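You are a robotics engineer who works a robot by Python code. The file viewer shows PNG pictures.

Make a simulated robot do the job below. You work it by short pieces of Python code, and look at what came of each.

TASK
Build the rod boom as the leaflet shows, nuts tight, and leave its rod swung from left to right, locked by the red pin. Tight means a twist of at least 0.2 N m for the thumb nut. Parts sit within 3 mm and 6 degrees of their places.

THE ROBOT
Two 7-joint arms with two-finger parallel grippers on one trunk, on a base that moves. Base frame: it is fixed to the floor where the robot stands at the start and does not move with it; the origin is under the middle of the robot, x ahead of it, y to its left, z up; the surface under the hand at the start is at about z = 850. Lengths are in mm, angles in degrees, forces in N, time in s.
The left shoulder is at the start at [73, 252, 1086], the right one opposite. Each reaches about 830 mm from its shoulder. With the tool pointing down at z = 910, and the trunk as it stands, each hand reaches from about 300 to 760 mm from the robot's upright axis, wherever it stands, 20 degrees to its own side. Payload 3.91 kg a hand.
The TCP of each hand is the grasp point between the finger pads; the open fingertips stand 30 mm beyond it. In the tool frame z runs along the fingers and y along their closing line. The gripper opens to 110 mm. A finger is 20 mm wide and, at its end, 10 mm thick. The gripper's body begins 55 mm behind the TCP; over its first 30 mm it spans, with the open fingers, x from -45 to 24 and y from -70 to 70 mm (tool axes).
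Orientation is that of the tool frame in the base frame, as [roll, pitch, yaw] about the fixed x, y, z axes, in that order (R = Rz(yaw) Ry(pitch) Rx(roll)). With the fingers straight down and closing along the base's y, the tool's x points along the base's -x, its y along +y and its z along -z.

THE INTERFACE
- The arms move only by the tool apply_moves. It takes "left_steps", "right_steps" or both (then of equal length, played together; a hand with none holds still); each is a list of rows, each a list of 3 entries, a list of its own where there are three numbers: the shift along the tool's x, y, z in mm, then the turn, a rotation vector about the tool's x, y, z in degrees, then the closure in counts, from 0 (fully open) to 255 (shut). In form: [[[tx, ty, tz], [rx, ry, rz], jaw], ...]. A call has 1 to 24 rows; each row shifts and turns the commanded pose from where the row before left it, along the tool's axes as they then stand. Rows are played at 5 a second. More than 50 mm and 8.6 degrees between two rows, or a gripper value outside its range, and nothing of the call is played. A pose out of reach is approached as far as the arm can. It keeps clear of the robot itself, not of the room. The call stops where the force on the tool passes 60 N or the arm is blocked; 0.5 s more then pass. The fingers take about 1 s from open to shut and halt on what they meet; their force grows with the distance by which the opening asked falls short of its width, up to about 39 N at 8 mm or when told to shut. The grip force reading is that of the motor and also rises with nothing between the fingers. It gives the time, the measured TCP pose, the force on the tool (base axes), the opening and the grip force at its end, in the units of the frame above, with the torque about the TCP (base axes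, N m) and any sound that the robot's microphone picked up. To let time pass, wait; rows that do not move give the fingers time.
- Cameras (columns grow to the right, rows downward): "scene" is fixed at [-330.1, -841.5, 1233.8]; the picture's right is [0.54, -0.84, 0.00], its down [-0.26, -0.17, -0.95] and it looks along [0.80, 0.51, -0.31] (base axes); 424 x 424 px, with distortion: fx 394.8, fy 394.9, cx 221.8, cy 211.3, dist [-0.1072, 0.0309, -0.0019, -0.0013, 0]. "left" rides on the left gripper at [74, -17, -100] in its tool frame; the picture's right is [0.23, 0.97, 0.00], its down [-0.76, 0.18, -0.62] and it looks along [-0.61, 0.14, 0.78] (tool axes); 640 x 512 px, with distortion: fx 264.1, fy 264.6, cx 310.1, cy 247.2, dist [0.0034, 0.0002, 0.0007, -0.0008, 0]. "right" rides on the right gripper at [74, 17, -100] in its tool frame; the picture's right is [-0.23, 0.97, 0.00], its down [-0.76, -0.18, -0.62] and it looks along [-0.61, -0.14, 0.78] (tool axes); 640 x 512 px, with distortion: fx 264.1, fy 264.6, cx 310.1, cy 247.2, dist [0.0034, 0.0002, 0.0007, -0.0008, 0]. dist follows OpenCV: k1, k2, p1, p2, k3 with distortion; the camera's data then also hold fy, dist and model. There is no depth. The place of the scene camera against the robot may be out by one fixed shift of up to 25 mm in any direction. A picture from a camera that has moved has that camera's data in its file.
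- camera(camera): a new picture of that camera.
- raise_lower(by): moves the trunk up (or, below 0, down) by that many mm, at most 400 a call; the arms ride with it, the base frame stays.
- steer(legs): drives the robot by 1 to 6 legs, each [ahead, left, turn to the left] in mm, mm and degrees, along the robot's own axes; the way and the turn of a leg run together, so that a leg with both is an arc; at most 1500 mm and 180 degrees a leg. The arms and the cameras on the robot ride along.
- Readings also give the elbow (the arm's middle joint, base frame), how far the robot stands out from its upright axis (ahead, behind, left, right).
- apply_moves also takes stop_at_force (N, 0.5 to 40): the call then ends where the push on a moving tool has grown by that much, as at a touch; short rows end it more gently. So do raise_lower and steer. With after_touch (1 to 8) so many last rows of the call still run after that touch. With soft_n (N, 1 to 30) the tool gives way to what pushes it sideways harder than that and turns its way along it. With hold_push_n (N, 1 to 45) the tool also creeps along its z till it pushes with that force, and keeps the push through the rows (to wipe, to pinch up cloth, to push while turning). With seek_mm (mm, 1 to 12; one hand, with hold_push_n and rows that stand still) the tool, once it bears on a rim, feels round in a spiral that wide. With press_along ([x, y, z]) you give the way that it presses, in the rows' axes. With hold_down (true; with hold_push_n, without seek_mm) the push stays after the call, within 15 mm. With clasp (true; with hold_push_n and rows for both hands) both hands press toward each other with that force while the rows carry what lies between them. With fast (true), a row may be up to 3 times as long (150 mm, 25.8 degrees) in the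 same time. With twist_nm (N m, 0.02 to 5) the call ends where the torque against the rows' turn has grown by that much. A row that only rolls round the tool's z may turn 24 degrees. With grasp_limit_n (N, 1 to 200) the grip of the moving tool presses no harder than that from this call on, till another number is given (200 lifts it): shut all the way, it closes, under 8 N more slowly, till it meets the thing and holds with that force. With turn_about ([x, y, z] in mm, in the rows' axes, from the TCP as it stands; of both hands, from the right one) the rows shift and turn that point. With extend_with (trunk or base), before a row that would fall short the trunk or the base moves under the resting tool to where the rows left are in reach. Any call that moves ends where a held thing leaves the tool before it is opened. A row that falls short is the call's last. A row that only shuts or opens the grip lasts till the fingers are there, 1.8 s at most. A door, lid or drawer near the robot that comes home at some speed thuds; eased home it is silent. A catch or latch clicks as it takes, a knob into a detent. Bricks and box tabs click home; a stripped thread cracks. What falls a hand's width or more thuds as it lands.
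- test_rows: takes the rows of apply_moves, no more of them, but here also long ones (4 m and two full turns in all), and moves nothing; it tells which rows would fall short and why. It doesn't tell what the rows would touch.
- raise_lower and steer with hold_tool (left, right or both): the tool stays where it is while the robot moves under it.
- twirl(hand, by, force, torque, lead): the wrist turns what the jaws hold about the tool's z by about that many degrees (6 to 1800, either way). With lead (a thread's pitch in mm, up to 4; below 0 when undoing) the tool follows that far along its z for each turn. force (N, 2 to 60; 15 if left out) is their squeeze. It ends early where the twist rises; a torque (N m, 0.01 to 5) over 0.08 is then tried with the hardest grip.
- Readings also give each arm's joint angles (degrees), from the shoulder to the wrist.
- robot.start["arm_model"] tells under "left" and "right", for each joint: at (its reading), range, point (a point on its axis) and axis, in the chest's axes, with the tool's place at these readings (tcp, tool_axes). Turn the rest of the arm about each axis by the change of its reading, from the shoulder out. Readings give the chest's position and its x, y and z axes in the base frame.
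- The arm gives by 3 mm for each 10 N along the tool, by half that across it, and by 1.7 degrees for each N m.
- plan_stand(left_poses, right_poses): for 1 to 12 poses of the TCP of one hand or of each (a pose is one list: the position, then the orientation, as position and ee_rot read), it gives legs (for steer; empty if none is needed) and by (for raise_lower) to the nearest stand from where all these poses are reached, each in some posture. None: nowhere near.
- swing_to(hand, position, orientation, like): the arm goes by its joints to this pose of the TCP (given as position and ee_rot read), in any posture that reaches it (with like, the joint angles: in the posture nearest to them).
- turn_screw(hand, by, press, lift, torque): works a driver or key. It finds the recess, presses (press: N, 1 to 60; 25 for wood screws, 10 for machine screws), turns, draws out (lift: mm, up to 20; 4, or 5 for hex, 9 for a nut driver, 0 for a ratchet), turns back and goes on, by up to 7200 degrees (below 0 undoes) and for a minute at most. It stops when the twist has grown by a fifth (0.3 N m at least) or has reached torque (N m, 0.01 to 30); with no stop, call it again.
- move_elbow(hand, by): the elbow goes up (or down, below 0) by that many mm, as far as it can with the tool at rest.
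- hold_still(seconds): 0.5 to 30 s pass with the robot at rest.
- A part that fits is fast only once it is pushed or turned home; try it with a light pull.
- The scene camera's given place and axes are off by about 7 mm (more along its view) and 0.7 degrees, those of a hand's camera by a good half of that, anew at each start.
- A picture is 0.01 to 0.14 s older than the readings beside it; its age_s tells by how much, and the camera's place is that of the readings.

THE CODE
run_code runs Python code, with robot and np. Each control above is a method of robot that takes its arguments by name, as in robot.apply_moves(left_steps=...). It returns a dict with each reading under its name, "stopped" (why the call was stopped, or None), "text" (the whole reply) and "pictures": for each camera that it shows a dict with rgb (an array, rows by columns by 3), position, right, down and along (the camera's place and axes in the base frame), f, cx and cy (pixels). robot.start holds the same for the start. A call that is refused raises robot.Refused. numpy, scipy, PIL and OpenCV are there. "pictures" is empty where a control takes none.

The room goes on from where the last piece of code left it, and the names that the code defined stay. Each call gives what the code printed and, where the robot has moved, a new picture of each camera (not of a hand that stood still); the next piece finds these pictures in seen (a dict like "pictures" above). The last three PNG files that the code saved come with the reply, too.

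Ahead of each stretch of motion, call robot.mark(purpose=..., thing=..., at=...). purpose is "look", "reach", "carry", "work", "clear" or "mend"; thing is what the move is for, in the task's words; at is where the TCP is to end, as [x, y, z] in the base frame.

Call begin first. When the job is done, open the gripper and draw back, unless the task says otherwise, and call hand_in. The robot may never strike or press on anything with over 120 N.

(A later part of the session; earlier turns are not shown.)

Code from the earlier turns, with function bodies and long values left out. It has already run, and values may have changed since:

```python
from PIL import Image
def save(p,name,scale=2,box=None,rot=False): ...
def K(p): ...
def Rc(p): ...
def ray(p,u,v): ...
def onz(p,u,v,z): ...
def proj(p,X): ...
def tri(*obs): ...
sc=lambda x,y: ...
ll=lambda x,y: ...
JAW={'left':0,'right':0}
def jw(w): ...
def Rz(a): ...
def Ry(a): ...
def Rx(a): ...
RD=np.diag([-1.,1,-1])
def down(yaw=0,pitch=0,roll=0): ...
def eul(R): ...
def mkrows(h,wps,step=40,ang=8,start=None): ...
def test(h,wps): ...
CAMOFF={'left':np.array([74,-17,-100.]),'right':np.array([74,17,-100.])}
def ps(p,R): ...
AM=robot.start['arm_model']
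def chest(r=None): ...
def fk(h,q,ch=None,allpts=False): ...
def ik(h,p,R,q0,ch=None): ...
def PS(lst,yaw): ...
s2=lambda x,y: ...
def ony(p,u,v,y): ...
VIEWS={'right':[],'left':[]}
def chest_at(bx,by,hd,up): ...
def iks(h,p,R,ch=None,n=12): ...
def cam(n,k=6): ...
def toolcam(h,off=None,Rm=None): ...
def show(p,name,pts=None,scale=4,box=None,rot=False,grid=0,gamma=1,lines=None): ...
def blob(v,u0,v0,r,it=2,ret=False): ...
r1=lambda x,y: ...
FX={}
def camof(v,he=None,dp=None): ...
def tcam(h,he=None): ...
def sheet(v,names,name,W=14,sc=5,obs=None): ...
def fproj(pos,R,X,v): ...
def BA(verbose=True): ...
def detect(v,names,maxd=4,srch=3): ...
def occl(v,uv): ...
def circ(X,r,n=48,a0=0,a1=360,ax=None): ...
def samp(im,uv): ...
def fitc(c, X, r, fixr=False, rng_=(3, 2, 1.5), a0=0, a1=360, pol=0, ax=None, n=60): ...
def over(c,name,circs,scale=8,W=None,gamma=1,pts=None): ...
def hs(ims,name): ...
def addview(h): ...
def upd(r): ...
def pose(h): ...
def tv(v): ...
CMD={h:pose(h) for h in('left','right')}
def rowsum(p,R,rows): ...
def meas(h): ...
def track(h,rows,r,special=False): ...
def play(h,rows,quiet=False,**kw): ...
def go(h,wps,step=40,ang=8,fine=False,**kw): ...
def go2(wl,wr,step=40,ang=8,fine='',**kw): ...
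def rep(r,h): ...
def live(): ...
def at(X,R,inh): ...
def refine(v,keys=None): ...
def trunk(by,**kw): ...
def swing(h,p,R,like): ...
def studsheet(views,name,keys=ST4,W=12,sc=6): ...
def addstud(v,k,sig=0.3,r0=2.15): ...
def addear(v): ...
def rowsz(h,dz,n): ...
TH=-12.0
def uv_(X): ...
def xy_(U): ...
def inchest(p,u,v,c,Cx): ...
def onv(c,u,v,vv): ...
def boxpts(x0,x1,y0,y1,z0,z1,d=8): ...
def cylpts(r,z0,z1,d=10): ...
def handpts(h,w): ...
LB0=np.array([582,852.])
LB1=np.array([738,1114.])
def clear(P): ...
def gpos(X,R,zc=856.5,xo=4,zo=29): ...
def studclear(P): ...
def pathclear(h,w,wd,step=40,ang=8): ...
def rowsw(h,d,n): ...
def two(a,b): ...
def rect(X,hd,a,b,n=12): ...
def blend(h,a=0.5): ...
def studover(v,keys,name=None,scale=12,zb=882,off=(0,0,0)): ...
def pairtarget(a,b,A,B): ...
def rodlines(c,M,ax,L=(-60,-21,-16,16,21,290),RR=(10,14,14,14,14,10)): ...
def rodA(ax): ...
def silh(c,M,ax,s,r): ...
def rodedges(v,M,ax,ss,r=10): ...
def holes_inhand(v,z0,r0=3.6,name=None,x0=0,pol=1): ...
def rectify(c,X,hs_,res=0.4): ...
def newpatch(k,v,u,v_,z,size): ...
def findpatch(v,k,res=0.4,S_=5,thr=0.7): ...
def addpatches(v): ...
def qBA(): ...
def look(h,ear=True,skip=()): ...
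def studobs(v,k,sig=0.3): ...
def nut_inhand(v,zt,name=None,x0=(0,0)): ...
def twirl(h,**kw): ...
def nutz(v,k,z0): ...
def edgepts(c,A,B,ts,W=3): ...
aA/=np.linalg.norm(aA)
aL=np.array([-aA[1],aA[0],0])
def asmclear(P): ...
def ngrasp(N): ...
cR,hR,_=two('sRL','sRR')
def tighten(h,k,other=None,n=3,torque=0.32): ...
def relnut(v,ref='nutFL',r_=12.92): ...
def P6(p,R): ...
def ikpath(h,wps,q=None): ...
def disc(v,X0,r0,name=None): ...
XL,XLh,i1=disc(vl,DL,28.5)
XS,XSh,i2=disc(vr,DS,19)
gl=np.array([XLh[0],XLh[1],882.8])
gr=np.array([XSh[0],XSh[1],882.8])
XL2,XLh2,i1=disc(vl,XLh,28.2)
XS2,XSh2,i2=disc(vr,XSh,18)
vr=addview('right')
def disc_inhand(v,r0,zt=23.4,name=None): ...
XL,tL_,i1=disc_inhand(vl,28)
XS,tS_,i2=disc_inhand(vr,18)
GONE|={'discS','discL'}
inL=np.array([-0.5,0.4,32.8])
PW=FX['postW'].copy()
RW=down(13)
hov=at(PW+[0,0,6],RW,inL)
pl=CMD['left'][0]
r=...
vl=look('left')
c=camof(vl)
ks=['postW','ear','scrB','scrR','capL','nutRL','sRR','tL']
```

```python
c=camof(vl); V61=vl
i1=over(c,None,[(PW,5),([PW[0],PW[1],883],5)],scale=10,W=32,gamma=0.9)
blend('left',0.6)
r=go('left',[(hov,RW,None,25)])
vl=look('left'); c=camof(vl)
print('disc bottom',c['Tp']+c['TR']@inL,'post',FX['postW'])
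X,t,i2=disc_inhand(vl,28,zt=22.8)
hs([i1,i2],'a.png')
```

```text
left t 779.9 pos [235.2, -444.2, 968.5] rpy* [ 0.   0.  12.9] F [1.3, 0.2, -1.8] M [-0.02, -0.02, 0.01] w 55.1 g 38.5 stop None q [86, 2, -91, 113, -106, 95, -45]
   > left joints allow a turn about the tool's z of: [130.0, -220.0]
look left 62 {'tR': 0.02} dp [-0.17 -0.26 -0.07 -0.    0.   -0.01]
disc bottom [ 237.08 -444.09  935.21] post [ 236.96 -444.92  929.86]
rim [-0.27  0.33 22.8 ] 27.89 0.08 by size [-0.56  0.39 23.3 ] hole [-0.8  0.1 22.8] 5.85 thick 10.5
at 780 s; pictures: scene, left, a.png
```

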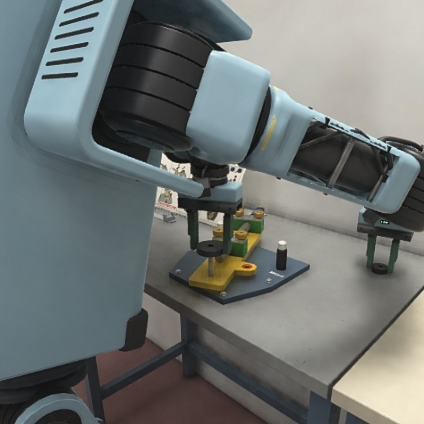

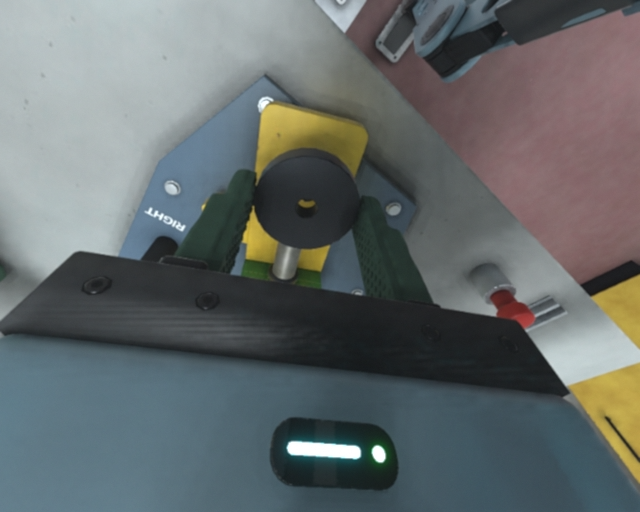

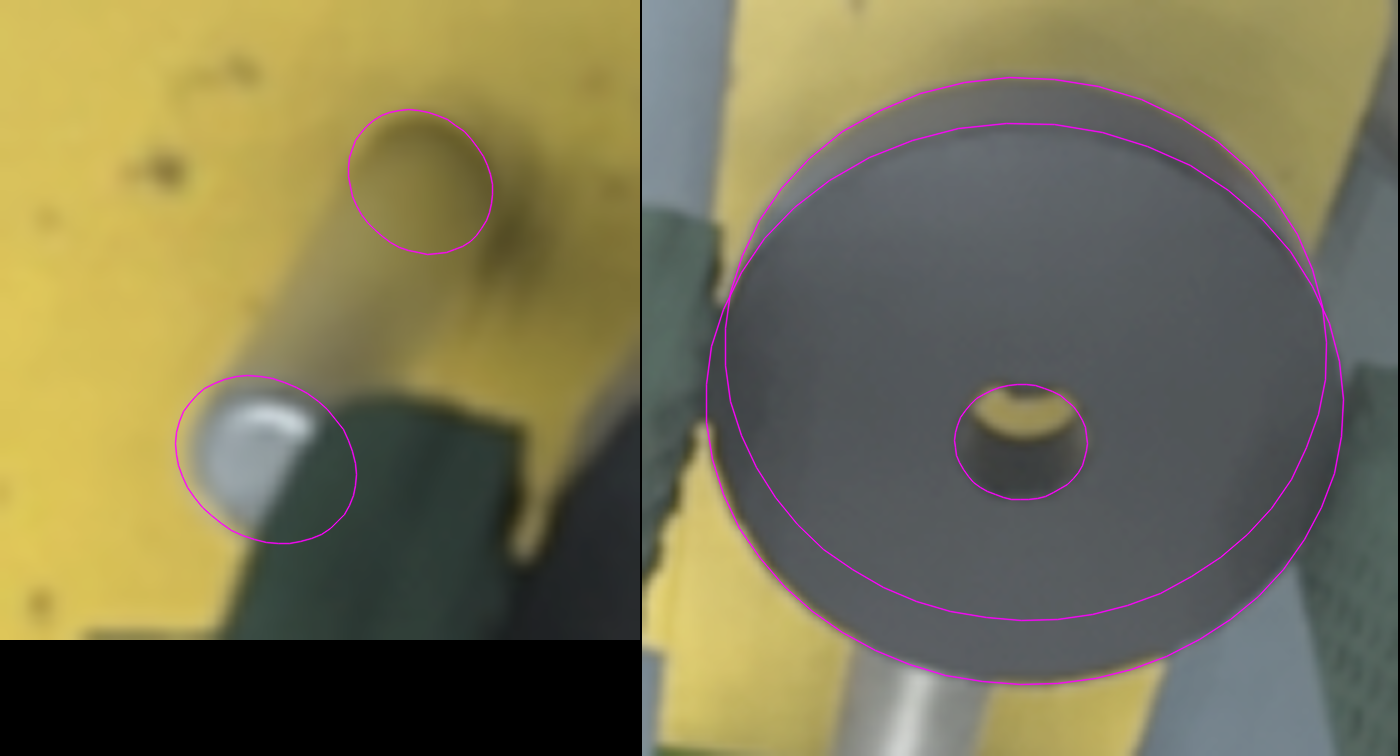

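```python
d=np.r_[(FX['postW']-(c['Tp']+c['TR']@inL))[:2]*0.6,0]
rows=rowsw('left',d+[0,0,-3],1)+rowsw('left',[0,0,-8],3)+rowsw('left',[0,0,-36],8)+rowsw('left',[0,0,-9],5)
r=play('left',rows,stop_at_force=6)
vl=look('left'); c=camof(vl)
print('disc bottom',c['Tp']+c['TR']@inL)
X,t,i2=disc_inhand(vl,28,zt=22.8,name='a.png')
```

```text
left t 783.8 pos [236.6, -445.9, 916.9] rpy* [ 0.1  0.  12.9] F [-2.3, 2.8, -1.5] M [0.05, 0.01, 0.0] w 55.1 g 39.1 stop stopped in row 17 (left hand): the force on the tool changed by as much as was asked; the commanded pose now lies on the row's line, as far along as the tool got q [83, 2, -96, 109, -112, 90, -47]
   > left joints allow a turn about the tool's z of: [130.0, -230.0]
   > stopped in row 17 (left hand): the force on the tool changed by as much as was asked; the commanded pose now lies on the row's line, as far along as the tool got
look left 63 {'postW': 0.02} dp [-0.15 -0.24 -0.2   0.   -0.    0.  ]
disc bottom [ 237.53 -445.11  884.  ]
rim [-0.28  0.38 22.8 ] 27.88 0.06 by size [-0.57  0.44 23.31] hole [-0.47  0.11 22.8 ] 5.62 thick 10.75
at 784 s; pictures: scene, left, a.png
```

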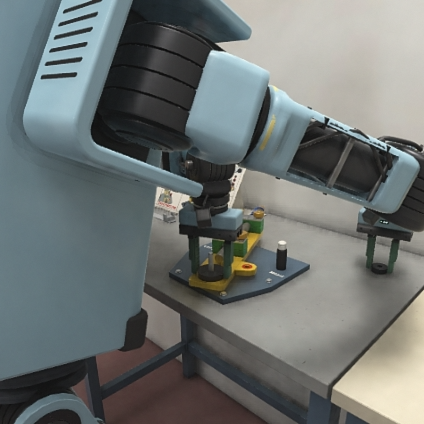

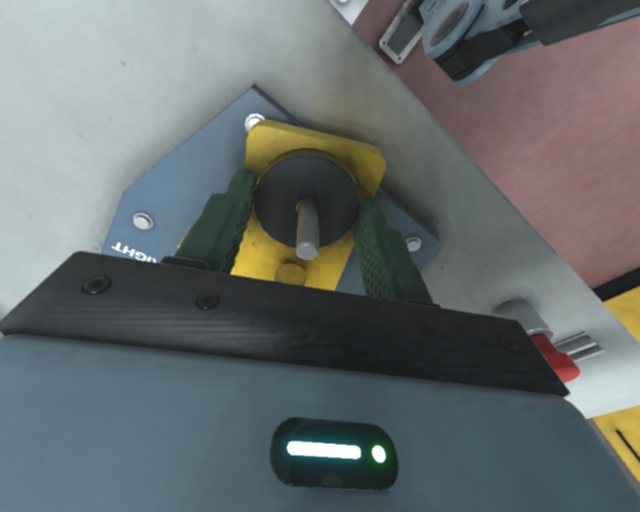

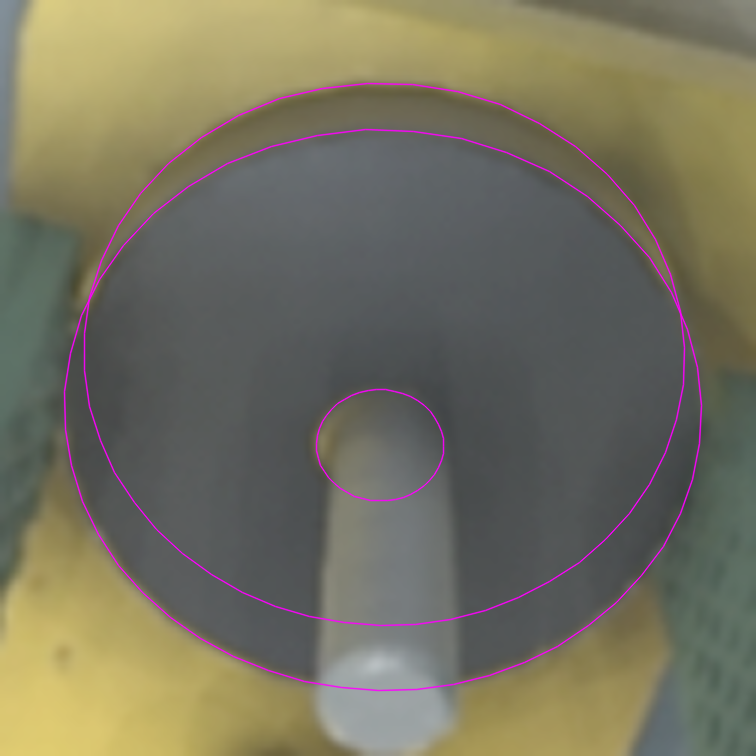

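```python
pl=CMD['left'][0]; DM=np.array([383.3,-29.,860])
robot.mark(purpose='clear',thing='large disc',at=[float(pl[0]),float(pl[1]),975.])
r=play('left',[[[0,0,0],[0,0,0],int(jw(w))] for w in (56,62,66)],quiet=True)
r=go('left',[(pl+[0,0,25],None,jw(68),25),(pl+[1,3,58],None,jw(68),35)])
robot.mark(purpose='reach',thing='medium disc',at=[383.3,-29.,883.])
r=go('left',[([255,-385,985],None,None),([355,-100,975],None,None),([DM[0],DM[1],925],down(13),jw(68),30)])
vl=addview('left'); XM,XMh,i1=disc(vl,DM,23.5,'a.png')
```

```text
left t 785.9 pos [236.9, -443.6, 975.4] rpy* [ 0.1  0.2 13.1] F [0.4, 0.4, 0.5] M [0.01, 0.05, 0.0] w 68.2 g 0.0 stop None q [87, 2, -90, 113, -105, 95, -45]
   > left joints allow a turn about the tool's z of: [130.0, -220.0]
left t 789.2 pos [383.1, -27.5, 924.3] rpy* [ 0.1  0.2 13.1] F [0.4, 1.6, -0.3] M [0.01, -0.03, 0.0] w 68.2 g 0.1 stop None q [80, 80, -89, 126, -106, 75, -107]
   > left joints allow a turn about the tool's z of: [60.0, -280.0]
hole [382.88 -29.53 860.  ] 5.97 0.07 rim [383.02 -29.66 860.  ] 23.03 0.1 tool [384.56 -28.74 924.3 ]
at 789 s; pictures: scene, left, a.png
```

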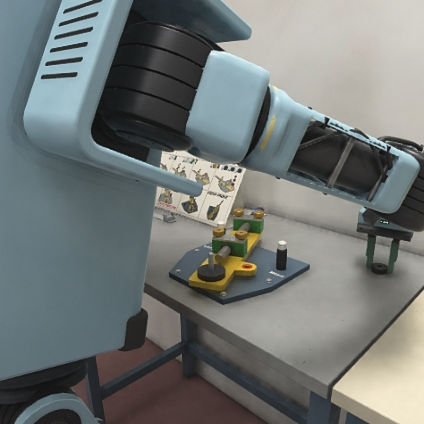

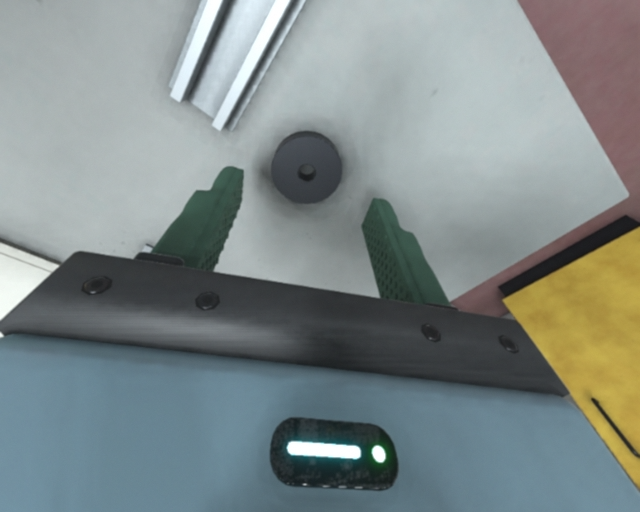

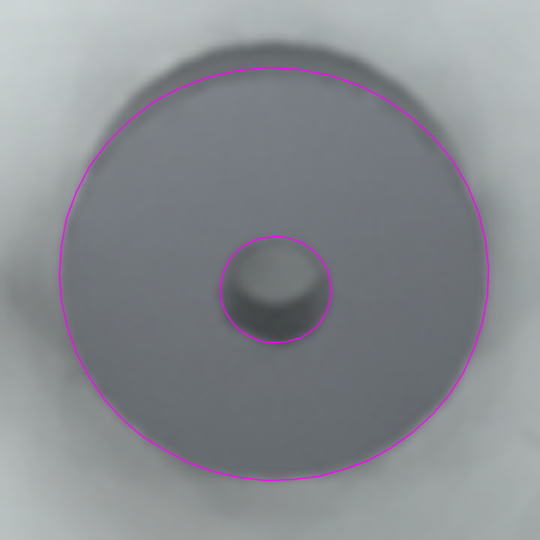

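```python
c=camof(vl); g=np.array([XMh[0],XMh[1],882.8])
cs=[onz(c,u_,v_,z_) for u_,v_,z_ in [(232,128,850),(223,129,865),(178,101,865),(260,80,850)]]
loc=np.array([down(13).T@(q-g) for q in cs]); print(np.round(cs,1),np.round(loc,1))
gap=min(np.hypot(max(abs(q[0])-10,0),max(abs(abs(q[1])-36)-8,0)) for q in loc); print('gap',gap)
if gap>7:
    r=go('left',[(g+[0,0,14],down(13),jw(59),30),(g,down(13),jw(56),7)],fine=True)
    r=play('left',[[[0,0,0],[0,0,0],int(jw(w))] for w in (48,34,34)])
    vl=addview('left'); X,t,i2=disc_inhand(vl,23,zt=22.8,name='a.png'); print(camof(vl)['Tp'])
```

```text
[[ 381.3  -81.3  850. ]
 [ 378.7  -83.7  865. ]
 [ 375.3 -108.7  865. ]
 [ 349.8  -74.1  850. ]] [[ 13.2 -50.1  32.8]
 [ 16.2 -51.9  17.8]
 [ 25.2 -75.4  17.8]
 [ 42.3 -36.   32.8]]
gap 6.891703348353664
at 789 s; pictures: none, as the robot has not moved
```

```python
r=go('left',[(g+[0,0,16],down(13),jw(57),30),(g,down(13),jw(55),8)],fine=True)
r=play('left',[[[0,0,0],[0,0,0],int(jw(w))] for w in (48,34,34)])
vl=addview('left'); X,t,i2=disc_inhand(vl,23,zt=22.8,name='a.png'); print(camof(vl)['Tp'])
```

```text
left t 790.5 pos [383.5, -29.8, 882.8] rpy* [ 0.  -0.2 12.9] F [1.1, 0.2, 0.0] M [-0.02, 0.0, -0.01] w 55.2 g 0.0 stop None q [78, 77, -94, 122, -111, 70, -106]
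   > left joints allow a turn about the tool's z of: [60.0, -280.0]
left t 791.7 pos [383.6, -29.7, 882.8] rpy* [ 0.  -0.2 12.9] F [0.1, 0.1, 0.2] M [0.03, 0.03, 0.02] w 45.2 g 38.5 stop None q [78, 77, -94, 122, -111, 70, -106]
   > left joints allow a turn about the tool's z of: [60.0, -280.0]
rim [ 1.1  0.1 22.8] 22.74 0.16 by size [ 0.3   0.27 24.21] hole [ 1.13  0.27 22.8 ] 5.9 thick 10.75
[384.54 -29.23 882.61]
at 792 s; pictures: scene, left, a.png
```

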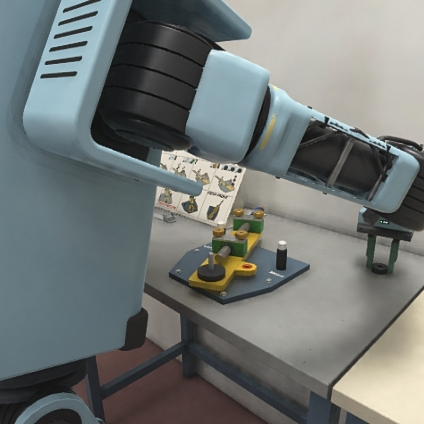

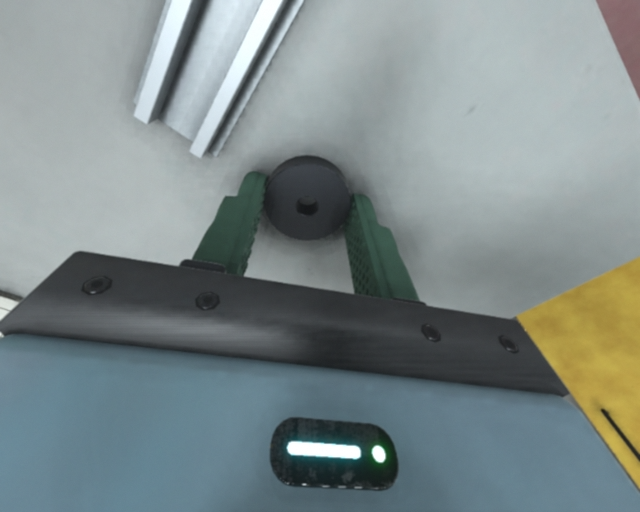

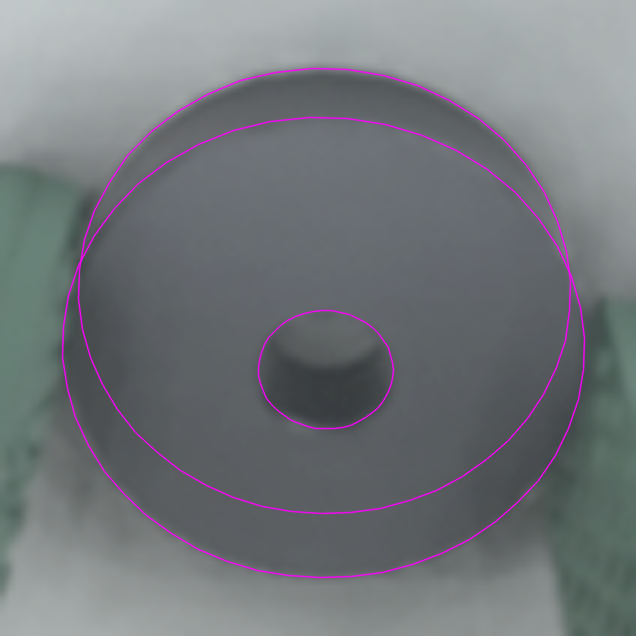

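```python
inM=np.array([0.9,0.25,33.1]); PW=FX['postW'].copy()
hov=at(PW+[0,0,6],RW,inM)
robot.mark(purpose='carry',thing='medium disc',at=[float(PW[0]),float(PW[1]),926.])
pl=CMD['left'][0]
r=go('left',[(pl+[0,0,30],None,None,30),(pl+[-15,-35,88],None,None),([285,-270,988],None,None),(hov+[5,30,8],RW,None),(hov,RW,None,20)])
vl=look('left'); c=camof(vl)
print('disc bottom',c['Tp']+c['TR']@inM,'post',FX['postW'])
X,t,i2=disc_inhand(vl,23,zt=23)
i1=over(c,None,[(FX['postW'],3.7),(FX['postW']+[0,0,-1.3],5),([PW[0],PW[1],893],28)],scale=6,gamma=0.7)
hs([i1,i2],'a.png')
```

```text
left t 795.1 pos [238.0, -445.1, 970.2] rpy* [-0.4 -0.2 13.1] F [-0.1, -0.4, -1.3] M [0.04, -0.01, 0.0] w 45.2 g 39.4 stop None q [87, 2, -91, 113, -106, 95, -45]
   > left joints allow a turn about the tool's z of: [130.0, -220.0]
look left 66 {'tR': 0.01} dp [ 0.04 -0.15  0.08 -0.   -0.   -0.  ]
disc bottom [ 237.38 -445.5   937.36] post [ 236.99 -444.86  929.93]
rim [ 1.01  0.28 23.  ] 22.83 0.06 by size [ 0.48  0.39 23.93] hole [ 0.66  0.06 23.  ] 5.97 thick 7.0
at 795 s; pictures: scene, left, a.png
```

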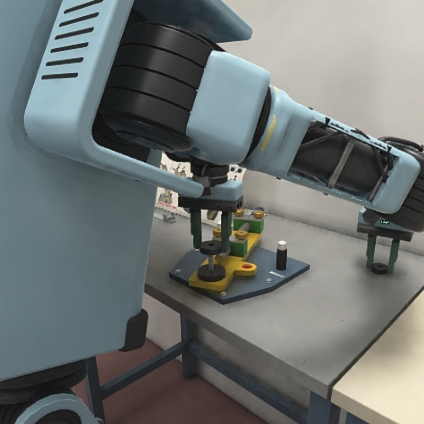

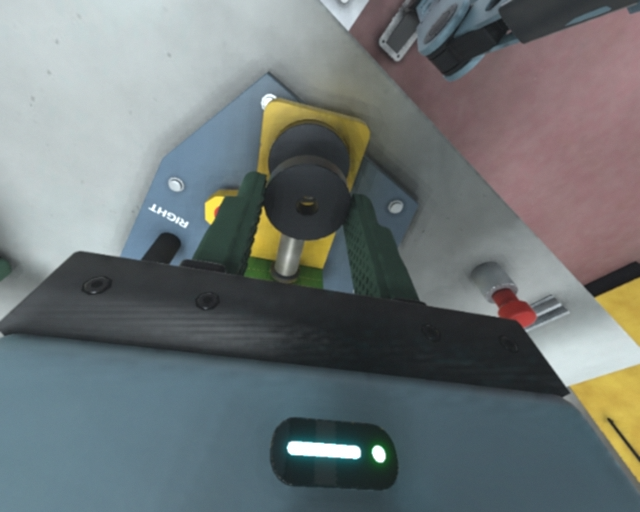

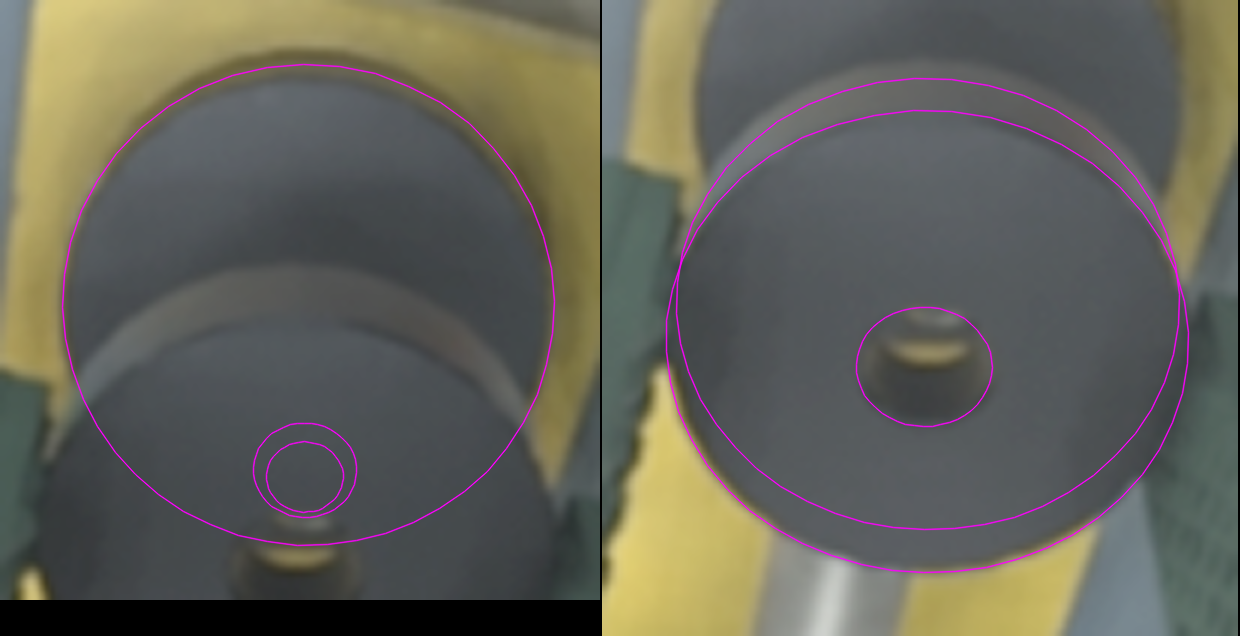

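```python
rows=rowsw('left',[0.1,0.4,-4],1)+rowsw('left',[0,0,-9],3)+rowsw('left',[0,0,-26],6)+rowsw('left',[0,0,-9],5)
r=play('left',rows,stop_at_force=6)
vl=look('left'); c=camof(vl)
print('disc bottom',c['Tp']+c['TR']@inM)
X,t,i2=disc_inhand(vl,23,zt=23,name='a.png')
```

```text
left t 798.4 pos [238.4, -444.7, 928.9] rpy* [ 0.1  0.1 13. ] F [-0.7, 0.0, 0.3] M [-0.01, -0.03, -0.03] w 45.2 g 39.3 stop stopped in row 14 (left hand): the force on the tool changed by as much as was asked; the commanded pose now lies on the row's line, as far along as the tool got q [84, 3, -95, 110, -110, 91, -47]
   > left joints allow a turn about the tool's z of: [130.0, -230.0]
   > stopped in row 14 (left hand): the force on the tool changed by as much as was asked; the commanded pose now lies on the row's line, as far along as the tool got
look left 67 {'tR': 0.05, 'postW': 0.07} dp [-0.33  0.36 -0.24  0.   -0.01  0.01]
disc bottom [ 237.51 -444.77  895.9 ]
rim [ 0.98  0.25 23.  ] 22.81 0.12 by size [ 0.4   0.37 24.03] hole [ 0.88  0.05 23.  ] 5.6 thick 11.5
at 798 s; pictures: scene, left, a.png
```

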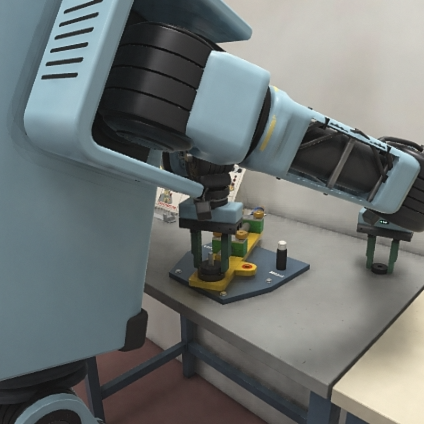

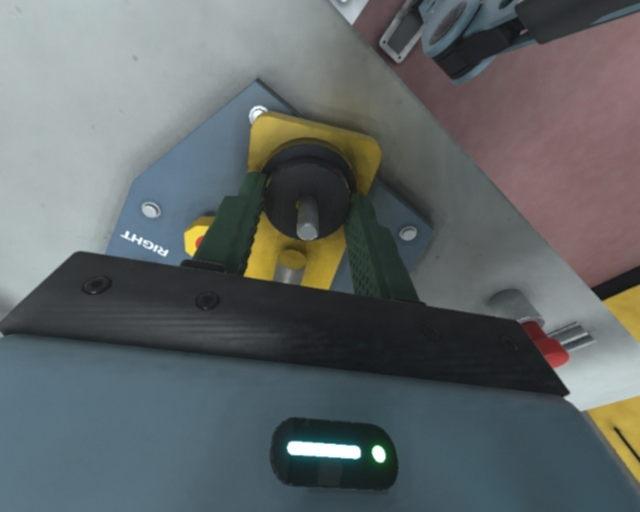

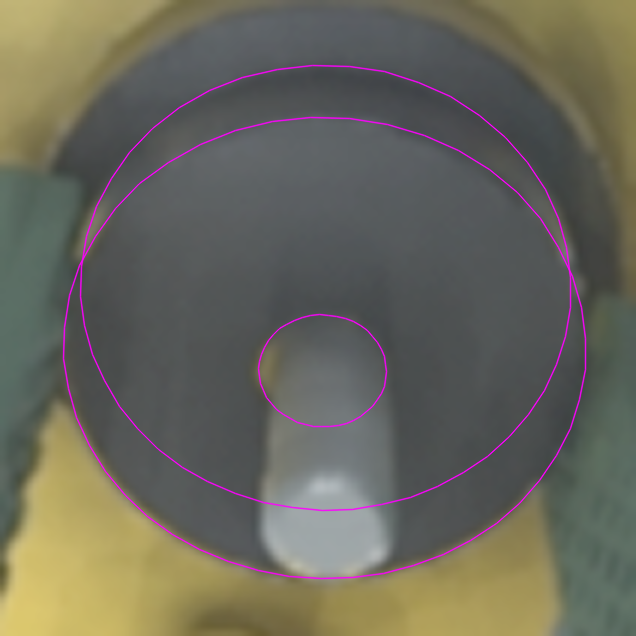

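```python
def rodpt(s,l,z): return np.array([cR[0],cR[1],0])+s*aA+l*aL+np.array([0,0,z])
def rodc(P):
    d=np.array(P)-np.array([cR[0],cR[1],0]); return np.array([d@aA,d@aL,d[2]])
print(rodc(FX['blue']))
ims=[]
for i,box,sc in [(37,(300,0,600,180),4),(42,(350,170,500,310),5),(43,(310,120,440,240),6)]:
    c=camof(VIEWS['right'][i]); ls=[]
    for s in range(170,301,10):
        ls.append(proj(c,np.array([rodpt(s,9*np.cos(a),899+9*np.sin(a)) for a in np.linspace(0,np.pi,10)])))
    ims.append(show(c,None,proj(c,np.array([rodpt(200,0,908),rodpt(250,0,908)])),scale=sc,box=box,lines=ls,grid=20))
Image.fromarray(ims[0]).save('a.png'); hs(ims[1:],'b.png')
```

```text
[223.99  17.21 862.29]
at 798 s; pictures: a.png, b.png
```

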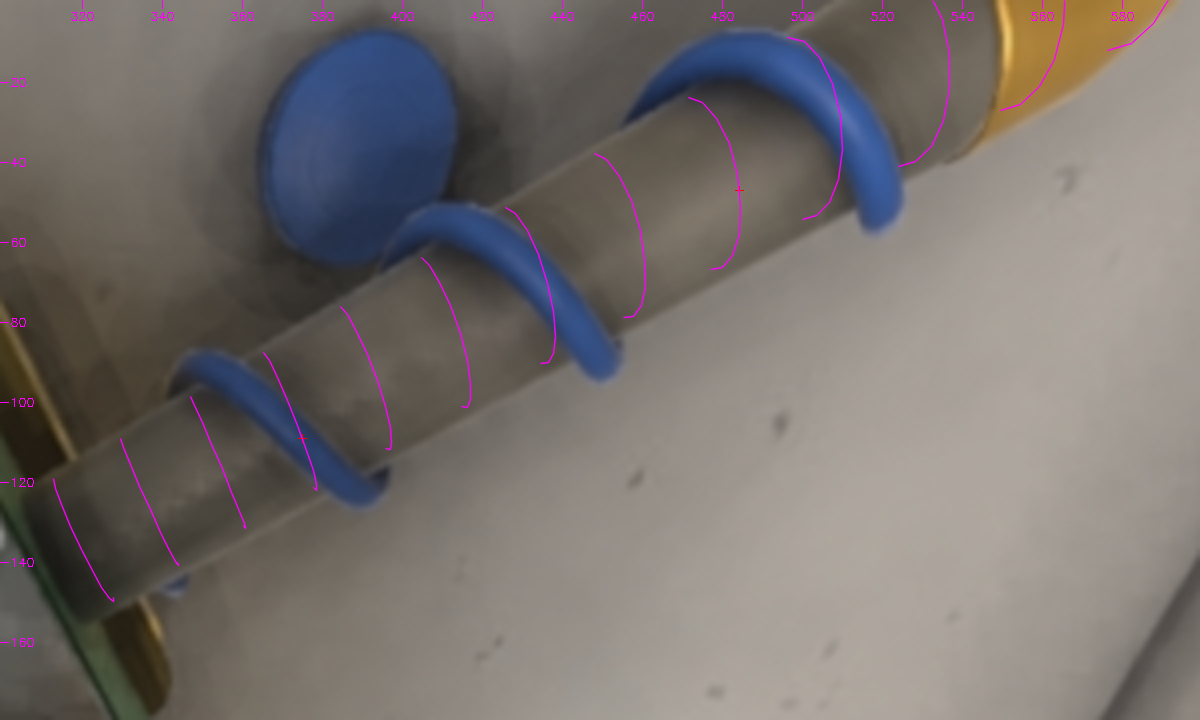

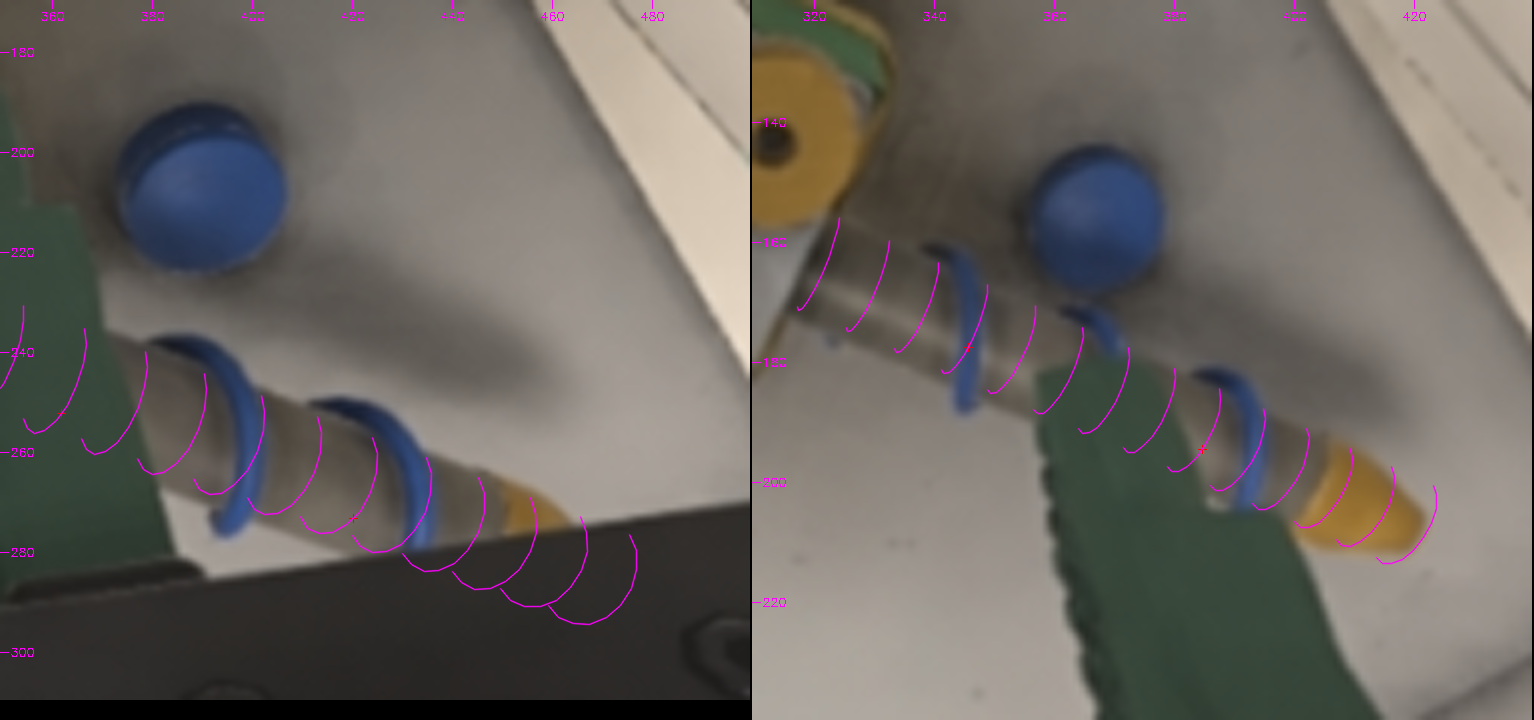

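```python
def onx(c,u,v,x):
    o,d=ray(c,u,v); return o+d*(x-o[0])/d[0]
c=tv(VIEWS['right'][43])
for uv in [(104,328),(55,399),(524,269),(590,349),(2,478),(638,405),(610,365),(30,435)]: print(uv,np.round(onx(c,*uv,24),1),np.round(onx(c,*uv,20),1))
print('finger')
w=VIEWS['right'][43]['w']; print(w)
for uv in [(357,182),(378,181),(386,205),(398,205),(432,277),(384,283),(247,204),(234,233),(221,238),(193,307),(260,204)]: print(uv,np.round(onx(c,*uv,10),1))
# leaflet edge overlay
ims=[]
for i,box,sc in [(43,(360,60,640,400),2),(42,(400,80,640,360),2.4)]:
    c=camof(VIEWS['right'][i]); E=np.array([[LB0[0]+t*(LB1[0]-LB0[0]),-170,LB0[1]+t*(LB1[1]-LB0[1])] for t in np.linspace(0,0.8,20)])@Rz(TH).T
    ims.append(show(c,None,None,scale=sc,box=box,lines=[proj(c,E)],grid=20))
hs(ims,'a.png')
sc=cam('scene'); show(sc,'b.png',scale=8,box=(330,150,424,290),gamma=0.7)
```

```text
(104, 328) [ 24.  -53.2 -55.7] [ 20.  -59.  -52.2]
(55, 399) [ 24.  -52.6 -74.2] [ 20.  -58.4 -72.2]
(524, 269) [ 24.   54.2 -56.5] [ 20.   57.1 -53. ]
(590, 349) [ 24.   53.4 -75.2] [ 20.   56.2 -73.2]
(2, 478) [ 24.  -51.8 -87.8] [ 20.  -57.4 -86.9]
(638, 405) [ 24.   53.2 -83.5] [ 20.   56.  -82.2]
(610, 365) [ 24.   54.1 -77.9] [ 20.   57.  -76.2]
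(30, 435) [ 24.  -52.4 -81.1] [ 20.  -58.1 -79.6]
finger
52.6
(357, 182) [10.  27.1 29.7]
(378, 181) [10.  37.2 26. ]
(386, 205) [10.  36.2  2.3]
(398, 205) [10.  40.8  0.5]
(432, 277) [ 10.   40.4 -42.4]
(384, 283) [ 10.   26.3 -41.9]
(247, 204) [ 10.  -34.2  30.8]
(234, 233) [ 10.  -35.1   3.3]
(221, 238) [ 10.  -41.2   1.1]
(193, 307) [ 10.  -39.7 -39.9]
(260, 204) [ 10.  -26.   27.5]
at 798 s; pictures: a.png, b.png
```

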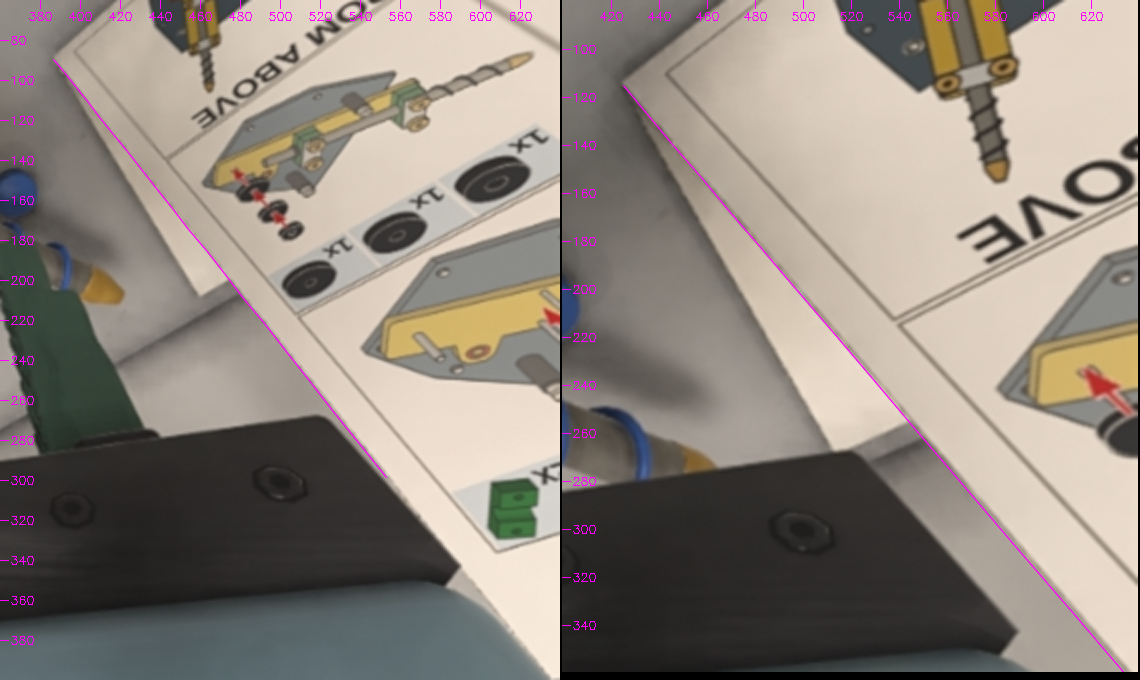

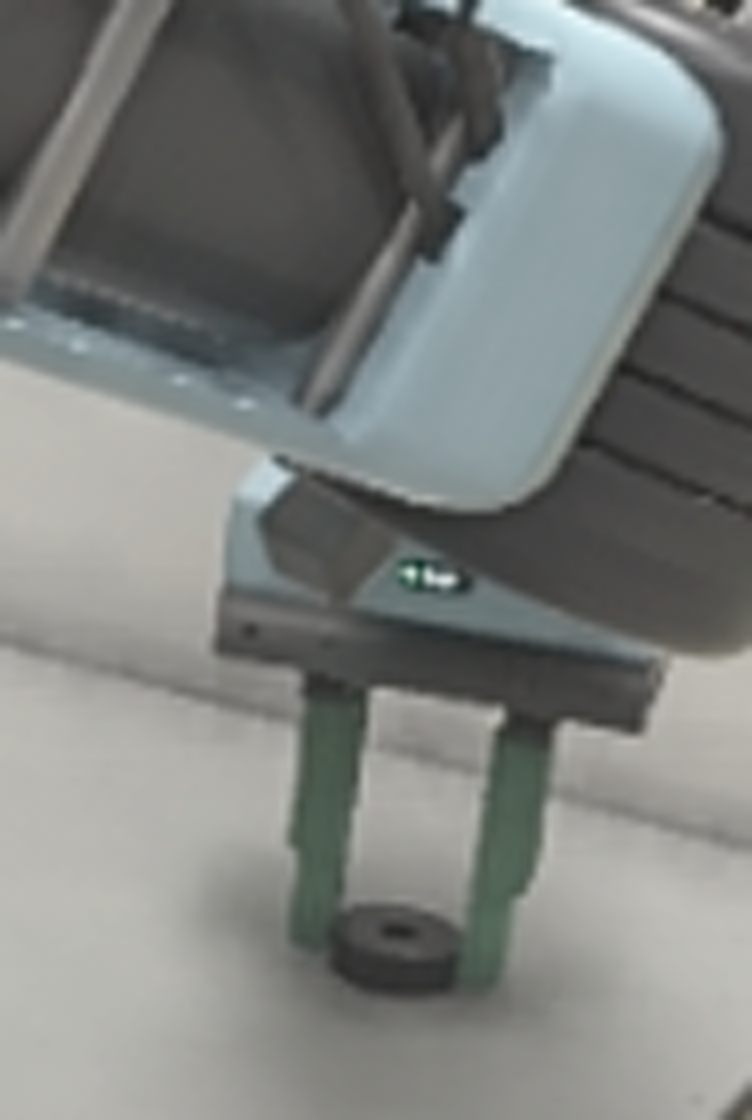

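```python
from scipy.spatial import cKDTree
def bx(x0,x1,y0,y1,z0,z1,d=2.):
    g=lambda a,b:np.linspace(a,b,max(2,int(np.ceil((b-a)/d))+1))
    X,Y,Z=np.meshgrid(g(x0,x1),g(y0,y1),g(z0,z1),indexing='ij'); P=np.c_[X.ravel(),Y.ravel(),Z.ravel()]
    m=(P[:,0]==x0)|(P[:,0]==x1)|(P[:,1]==y0)|(P[:,1]==y1)|(P[:,2]==z0)|(P[:,2]==z1); return P[m]
def hand2(h,w):
    cy=CAMOFF[h][1]
    F=np.vstack([bx(-10,10,w/2,w/2+10,0,30),bx(-10,10,-w/2-10,-w/2,0,30),bx(-10,10,w/2,w/2+15,-55,0),bx(-10,10,-w/2-15,-w/2,-55,0)])
    B=np.vstack([bx(-45,24,-60,60,-110,-55,4),cylpts(42,-150,-110),cylpts(50,-235,-150),bx(50,100,cy-24,cy+24,-130,-78,5)])
    return F,B
ss=np.arange(178,268,0.25); ph=(ss-199)/30*2*np.pi
HELIX=cKDTree(np.c_[ss,-10.7*np.sin(ph),899+10.7*np.cos(ph)])
def obst(P):
    d=P-np.array([cR[0],cR[1],0]); s=d@aA; l=d@aL; z=P[:,2]
    box=lambda s0,s1,l0,l1,zt:np.sqrt(np.maximum(np.maximum(s0-s,s-s1),0)**2+np.maximum(np.maximum(l0-l,l-l1),0)**2+np.maximum(z-zt,0)**2).min()
    rod=(np.sqrt(np.maximum(s-304,0)**2+l**2+(z-899)**2)-9).min()
    hel=HELIX.query(np.c_[s,l,z])[0].min()-2
    nut=min(np.hypot(np.maximum(np.hypot(s-150,l-l0)-13,0),np.maximum(z-934.3,0)).min() for l0 in(-26,26))
    blk=min(box(135,165,-39,39,921),box(-145,178,-38,38,883))
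    return np.array([rod,hel,nut,blk,clear(P)[1]])
B0=FX['blue'].copy(); B0[:2]=[565.0,-351.6]
def capgrasp(dy,th,off,tipz=852.8):
    R=Rz(12.93-90+dy)@Ry(th)@RD
    # cap axis crosses tool x=-off at height 857
    low=min((R@np.array([x,0,30.]))[2] for x in(-10,10))
    pz=tipz-low
    t=(857-pz-(R@[-off,0,0])[2])/R[2,2]
    q=R@np.array([-off,0,t]); return np.array([B0[0]-q[0],B0[1]-q[1],pz]),R
F,Bd=hand2('left',35); HP=np.vstack([F,Bd]); res=[]
p,R=capgrasp(0,10,0); print('z axis',R[:,2],'rod frame',R[:,2]@aL)
for dy in (-15,-10,-5,0,5,10,15):
  for th in (-15,-10,-5,0,5,10,15):
    for off in (2,4,5):
        p,R=capgrasp(dy,th,off); o=obst(p+HP@R.T); res.append((o.min(),dy,th,off,*o))
res.sort(reverse=True)
for x in res[:14]: print(np.round(x,1))
```

```text
z axis [-0.04  0.17 -0.98] rod frame 0.17364817762656
[ 0.4  0.  -5.   5.   6.8  3.1  4.4 13.9  0.4]
[ 0.3 -5.  -5.   5.   4.   0.8  5.1 13.9  0.3]
[  0.2  -5.  -10.    4.    6.5   3.3   6.5  14.2   0.2]
[  0.2  15.  -15.    4.    4.3   0.8   0.9   9.4   0.2]
[  0.1  -5.  -10.    2.    4.5   1.3   6.2  14.    0.1]
[  0.1 -10.  -10.    4.    3.7   1.    7.5  14.5   0.1]
[  0.1 -15.  -15.    4.    4.2   2.1  11.2  16.    0.1]
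[  0.1 -10.  -15.    2.    5.    2.3   9.4  14.9   0.1]
[  0.1   5.  -10.    2.    4.5   1.    3.5  12.6   0.1]
[  0.1   5.  -10.    4.    6.5   2.9   3.9  12.4   0.1]
[ 0.1  0.  -5.   2.   3.8  0.1  4.2 13.9  0.5]
[  0.1  10.  -15.    5.    8.    4.4   2.9  10.5   0.1]
[  0.1 -10.  -10.    5.    4.7   1.9   7.7  14.6   0.1]
[  0.1  10.  -15.    2.    5.    1.6   2.   11.    0.1]
at 798 s; pictures: none, as the robot has not moved
```

```python
PIV=np.array([320.6,-425.4,0])
def obst_n(P,ang):
    Q=(P-PIV)@Rz(ang).T+PIV   # boom turned clockwise by ang
    o=obst(Q); o[4]=clear(P)[1]; return o
for h in('left','right'):
    F,Bd=hand2(h,36); HP=np.vstack([F,Bd])
    for ang in (2,2.5,3):
        for dy,off in ((0,2),(-5,2),(-5,3),(-10,3)):
            p,R=capgrasp(dy,0,off); os=np.array([obst_n(p+[0,0,dz]+HP@R.T,ang) for dz in (0,20,40,60)]).min(0)
            capP=np.vstack([circ([B0[0],B0[1],z],13) for z in range(885,915,2)])
            print(h,ang,dy,off,np.round(os,1),'cap up',np.round(obst_n(capP,ang)[:2],1))
p,R=capgrasp(-5,0,2)
ikpath('left',[([260,-400,990],down(0)),([480,-320,1010],down(-60)),(p+[0,0,70],R),(p,R)])
test('left',[([238,-444,985],None,None),([480,-320,1010],down(-60),None),(p+[0,0,70],R,None),(p,R,None)])
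ikpath('right',[([237,-445,975],down(13)),([480,-380,1010],down(-60)),(p+[0,0,70],R),(p,R)])
```

```text
left 2 0 2 [ 7.9  4.3  3.5 12.2  7.6] cap up [4.1 0.6]
left 2 -5 2 [ 7.4  3.9  3.5 12.3 11.6] cap up [4.1 0.6]
left 2 -5 3 [ 8.4  4.9  3.5 12.3 10.6] cap up [4.1 0.6]
left 2 -10 3 [ 5.6  2.4  3.5 12.  14.9] cap up [4.1 0.6]
left 2.5 0 2 [ 9.9  6.2  3.5 11.9  7.6] cap up [6.3 2.7]
left 2.5 -5 2 [ 9.9  6.4  3.5 12.1 11.6] cap up [6.3 2.7]
left 2.5 -5 3 [10.9  7.4  3.5 12.1 10.6] cap up [6.3 2.7]
left 2.5 -10 3 [ 8.1  4.8  3.5 11.8 14.9] cap up [6.3 2.7]
left 3 0 2 [11.8  8.1  3.5 11.7  7.6] cap up [8.5 4.9]
left 3 -5 2 [12.4  8.8  3.5 11.9 11.6] cap up [8.5 4.9]
left 3 -5 3 [13.4  9.8  3.5 11.9 10.6] cap up [8.5 4.9]
left 3 -10 3 [10.5  7.2  3.5 11.5 14.9] cap up [8.5 4.9]
right 2 0 2 [ 7.9  4.3  3.5 12.2  5. ] cap up [4.1 0.6]
right 2 -5 2 [ 7.4  3.9  3.5 12.3  0.2] cap up [4.1 0.6]
right 2 -5 3 [ 8.4  4.9  3.5 12.3  0.5] cap up [4.1 0.6]
right 2 -10 3 [ 5.6  2.4  3.5 12.   0.2] cap up [4.1 0.6]
right 2.5 0 2 [ 9.9  6.2  3.5 11.9  5. ] cap up [6.3 2.7]
right 2.5 -5 2 [ 9.9  6.4  3.5 12.1  0.2] cap up [6.3 2.7]
right 2.5 -5 3 [10.9  7.4  3.5 12.1  0.5] cap up [6.3 2.7]
right 2.5 -10 3 [ 8.1  4.8  3.5 11.8  0.2] cap up [6.3 2.7]
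right 3 0 2 [11.8  8.1  3.5 11.7  5. ] cap up [8.5 4.9]
right 3 -5 2 [12.4  8.8  3.5 11.9  0.2] cap up [8.5 4.9]
right 3 -5 3 [13.4  9.8  3.5 11.9  0.5] cap up [8.5 4.9]
right 3 -10 3 [10.5  7.2  3.5 11.5  0.2] cap up [8.5 4.9]
left [ 260. -400.  990.] [  90.   11.  -90.  120. -102.   94.  -60.] 0.0
left [ 480. -320. 1010.] [  97.   28.  -88.   95.  -96.   90. -161.] 0.0
left [ 565. -350.  953.] [ 113.   15. -123.   84.  -90.   58. -171.] 60.1
left [ 565. -350.  883.] [ 109.   10. -132.   79.  -90.   48. -171.] 57.6
left hand would fall short: row 3, 4 (row 3: joint 7 at its end (1 is at the shoulder); short by 73.0 mm and 15.0 degrees; another posture of the arm reaches the last pose; with extend_with the robot looks for a place from which the rows are in reach)
right [ 237. -445.  975.] [  73.   24.  -77.  132.   68. -108.   77.] 0.0
right [ 480. -380. 1010.] [  83.   -2.  -66.   71.   62. -105.  113.] 0.0
right [ 565. -350.  953.] [ 93. -22. -90.  21.  83. -81. 114.] 8.5
right [ 565. -350.  883.] [ 86. -22. -90.  20.  78. -74. 113.] 18.1
at 798 s; pictures: scene
```

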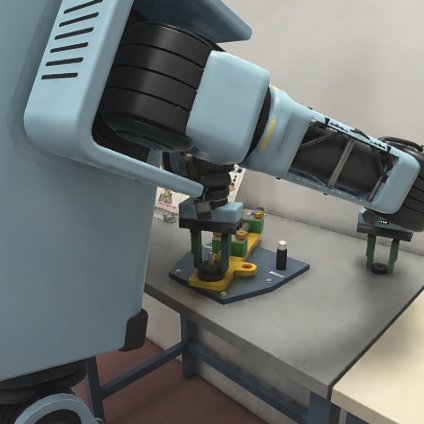

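```python
def scan(h,p,R,n=60,seed=0,ch=None):
    lo,hi=np.array(AM[h]['range']).T; rs=np.random.RandomState(seed); out=[]
    for i in range(n):
        q,e=ik(h,p,R,lo+(hi-lo)*rs.rand(7),ch)
        if e<0.5: out.append(q)
    return np.array(out)
for dy in (-5,0,10,175,160):
    p,R=capgrasp(dy,0,2); Q=scan('left',p,R,40)
    print('dy',dy,len(Q))
    if len(Q):
        Q=Q[np.argsort(Q[:,2])]
        for q in Q[::max(1,len(Q)//7)]: print('  ',np.round(q),np.round(fk('left',q,allpts=True)[-1][3]) if False else '')
```

```text
dy -5 22
   [ 110.   -0. -146.   59.  -46.   50.  148.] 
   [ 102.    8. -123.   59.  -72.   61.  156.] 
   [  71.    8.  -56.   59. -132.   94.  149.] 
   [ 68.   6. -49.  59.  42. -97. -34.] 
   [ 65.   3. -42.  59.  35. -99. -37.] 
   [ 57. -19.   4.  59. 163. 103. 117.] 
   [  58.  -21.    7.   59.  -21. -103.  -65.] 
   [ 58. -22.   9.  59. 158. 102. 114.] 
dy 0 23
   [ 110.   -0. -146.   59.  -46.   50.  153.] 
   [ 110.   -0. -146.   59.  -46.   50.  153.] 
   [ 80.  12. -76.  59.  66. -85. -20.] 
   [ 69.   7. -52.  59.  44. -96. -28.] 
   [ 67.   5. -46.  59.  38. -98. -30.] 
   [  61.   -4.  -26.   59. -163.  103.  140.] 
   [ 57. -21.   6.  59. 160. 103. 121.] 
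   [  58.  -22.    9.   59.  -22. -102.  -61.] 
dy 10 21
   [ 110.   -0. -146.   59.  134.  -50.  -17.] 
   [  83.   13.  -82.   59. -109.   82.  171.] 
   [ 80.  12. -76.  59.  65. -85. -10.] 
   [ 68.   6. -51.  59.  43. -96. -18.] 
   [  65.    3.  -40.   59.   32. -100.  -23.] 
   [  57.  -21.    7.   59.  -21. -103.  -50.] 
   [  58.  -22.    9.   59.  -22. -102.  -51.] 
dy 175 25
   [ 110.   -1. -146.   58.  134.  -51.  148.] 
   [  97.   10. -111.   58.  -83.   68.  -23.] 
   [  74.    9.  -64.   58. -125.   91.  -29.] 
   [  62.   -2.  -31.   58.   22. -102.  137.] 
   [  61.   -4.  -26.   58. -163.  103.  -45.] 
   [ 58. -20.   4.  58. 163. 103. -63.] 
   [  58.  -22.    8.   58.  -22. -102.  115.] 
   [ 58. -22.   8.  58. 158. 102. -65.] 
   [ 58. -22.   8.  58. 158. 102. -65.] 
dy 160 25
   [ 110.   -1. -146.   58.  -46.   51.  -47.] 
   [ 107.    3. -137.   58.  -56.   54.  -43.] 
   [ 80.  11. -77.  58.  67. -85. 140.] 
   [ 72.   8. -60.  58.  51. -92. 135.] 
   [  61.   -4.  -26.   58. -163.  103.  -60.] 
   [ 58. -20.   4.  58. 163. 103. -78.] 
   [  58.  -22.    8.   58.  -22. -102.  100.] 
   [ 58. -22.   8.  58. 158. 102. -80.] 
   [ 58. -22.   8.  58. 158. 102. -80.]
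at 798 s; pictures: none, as the robot has not moved
```

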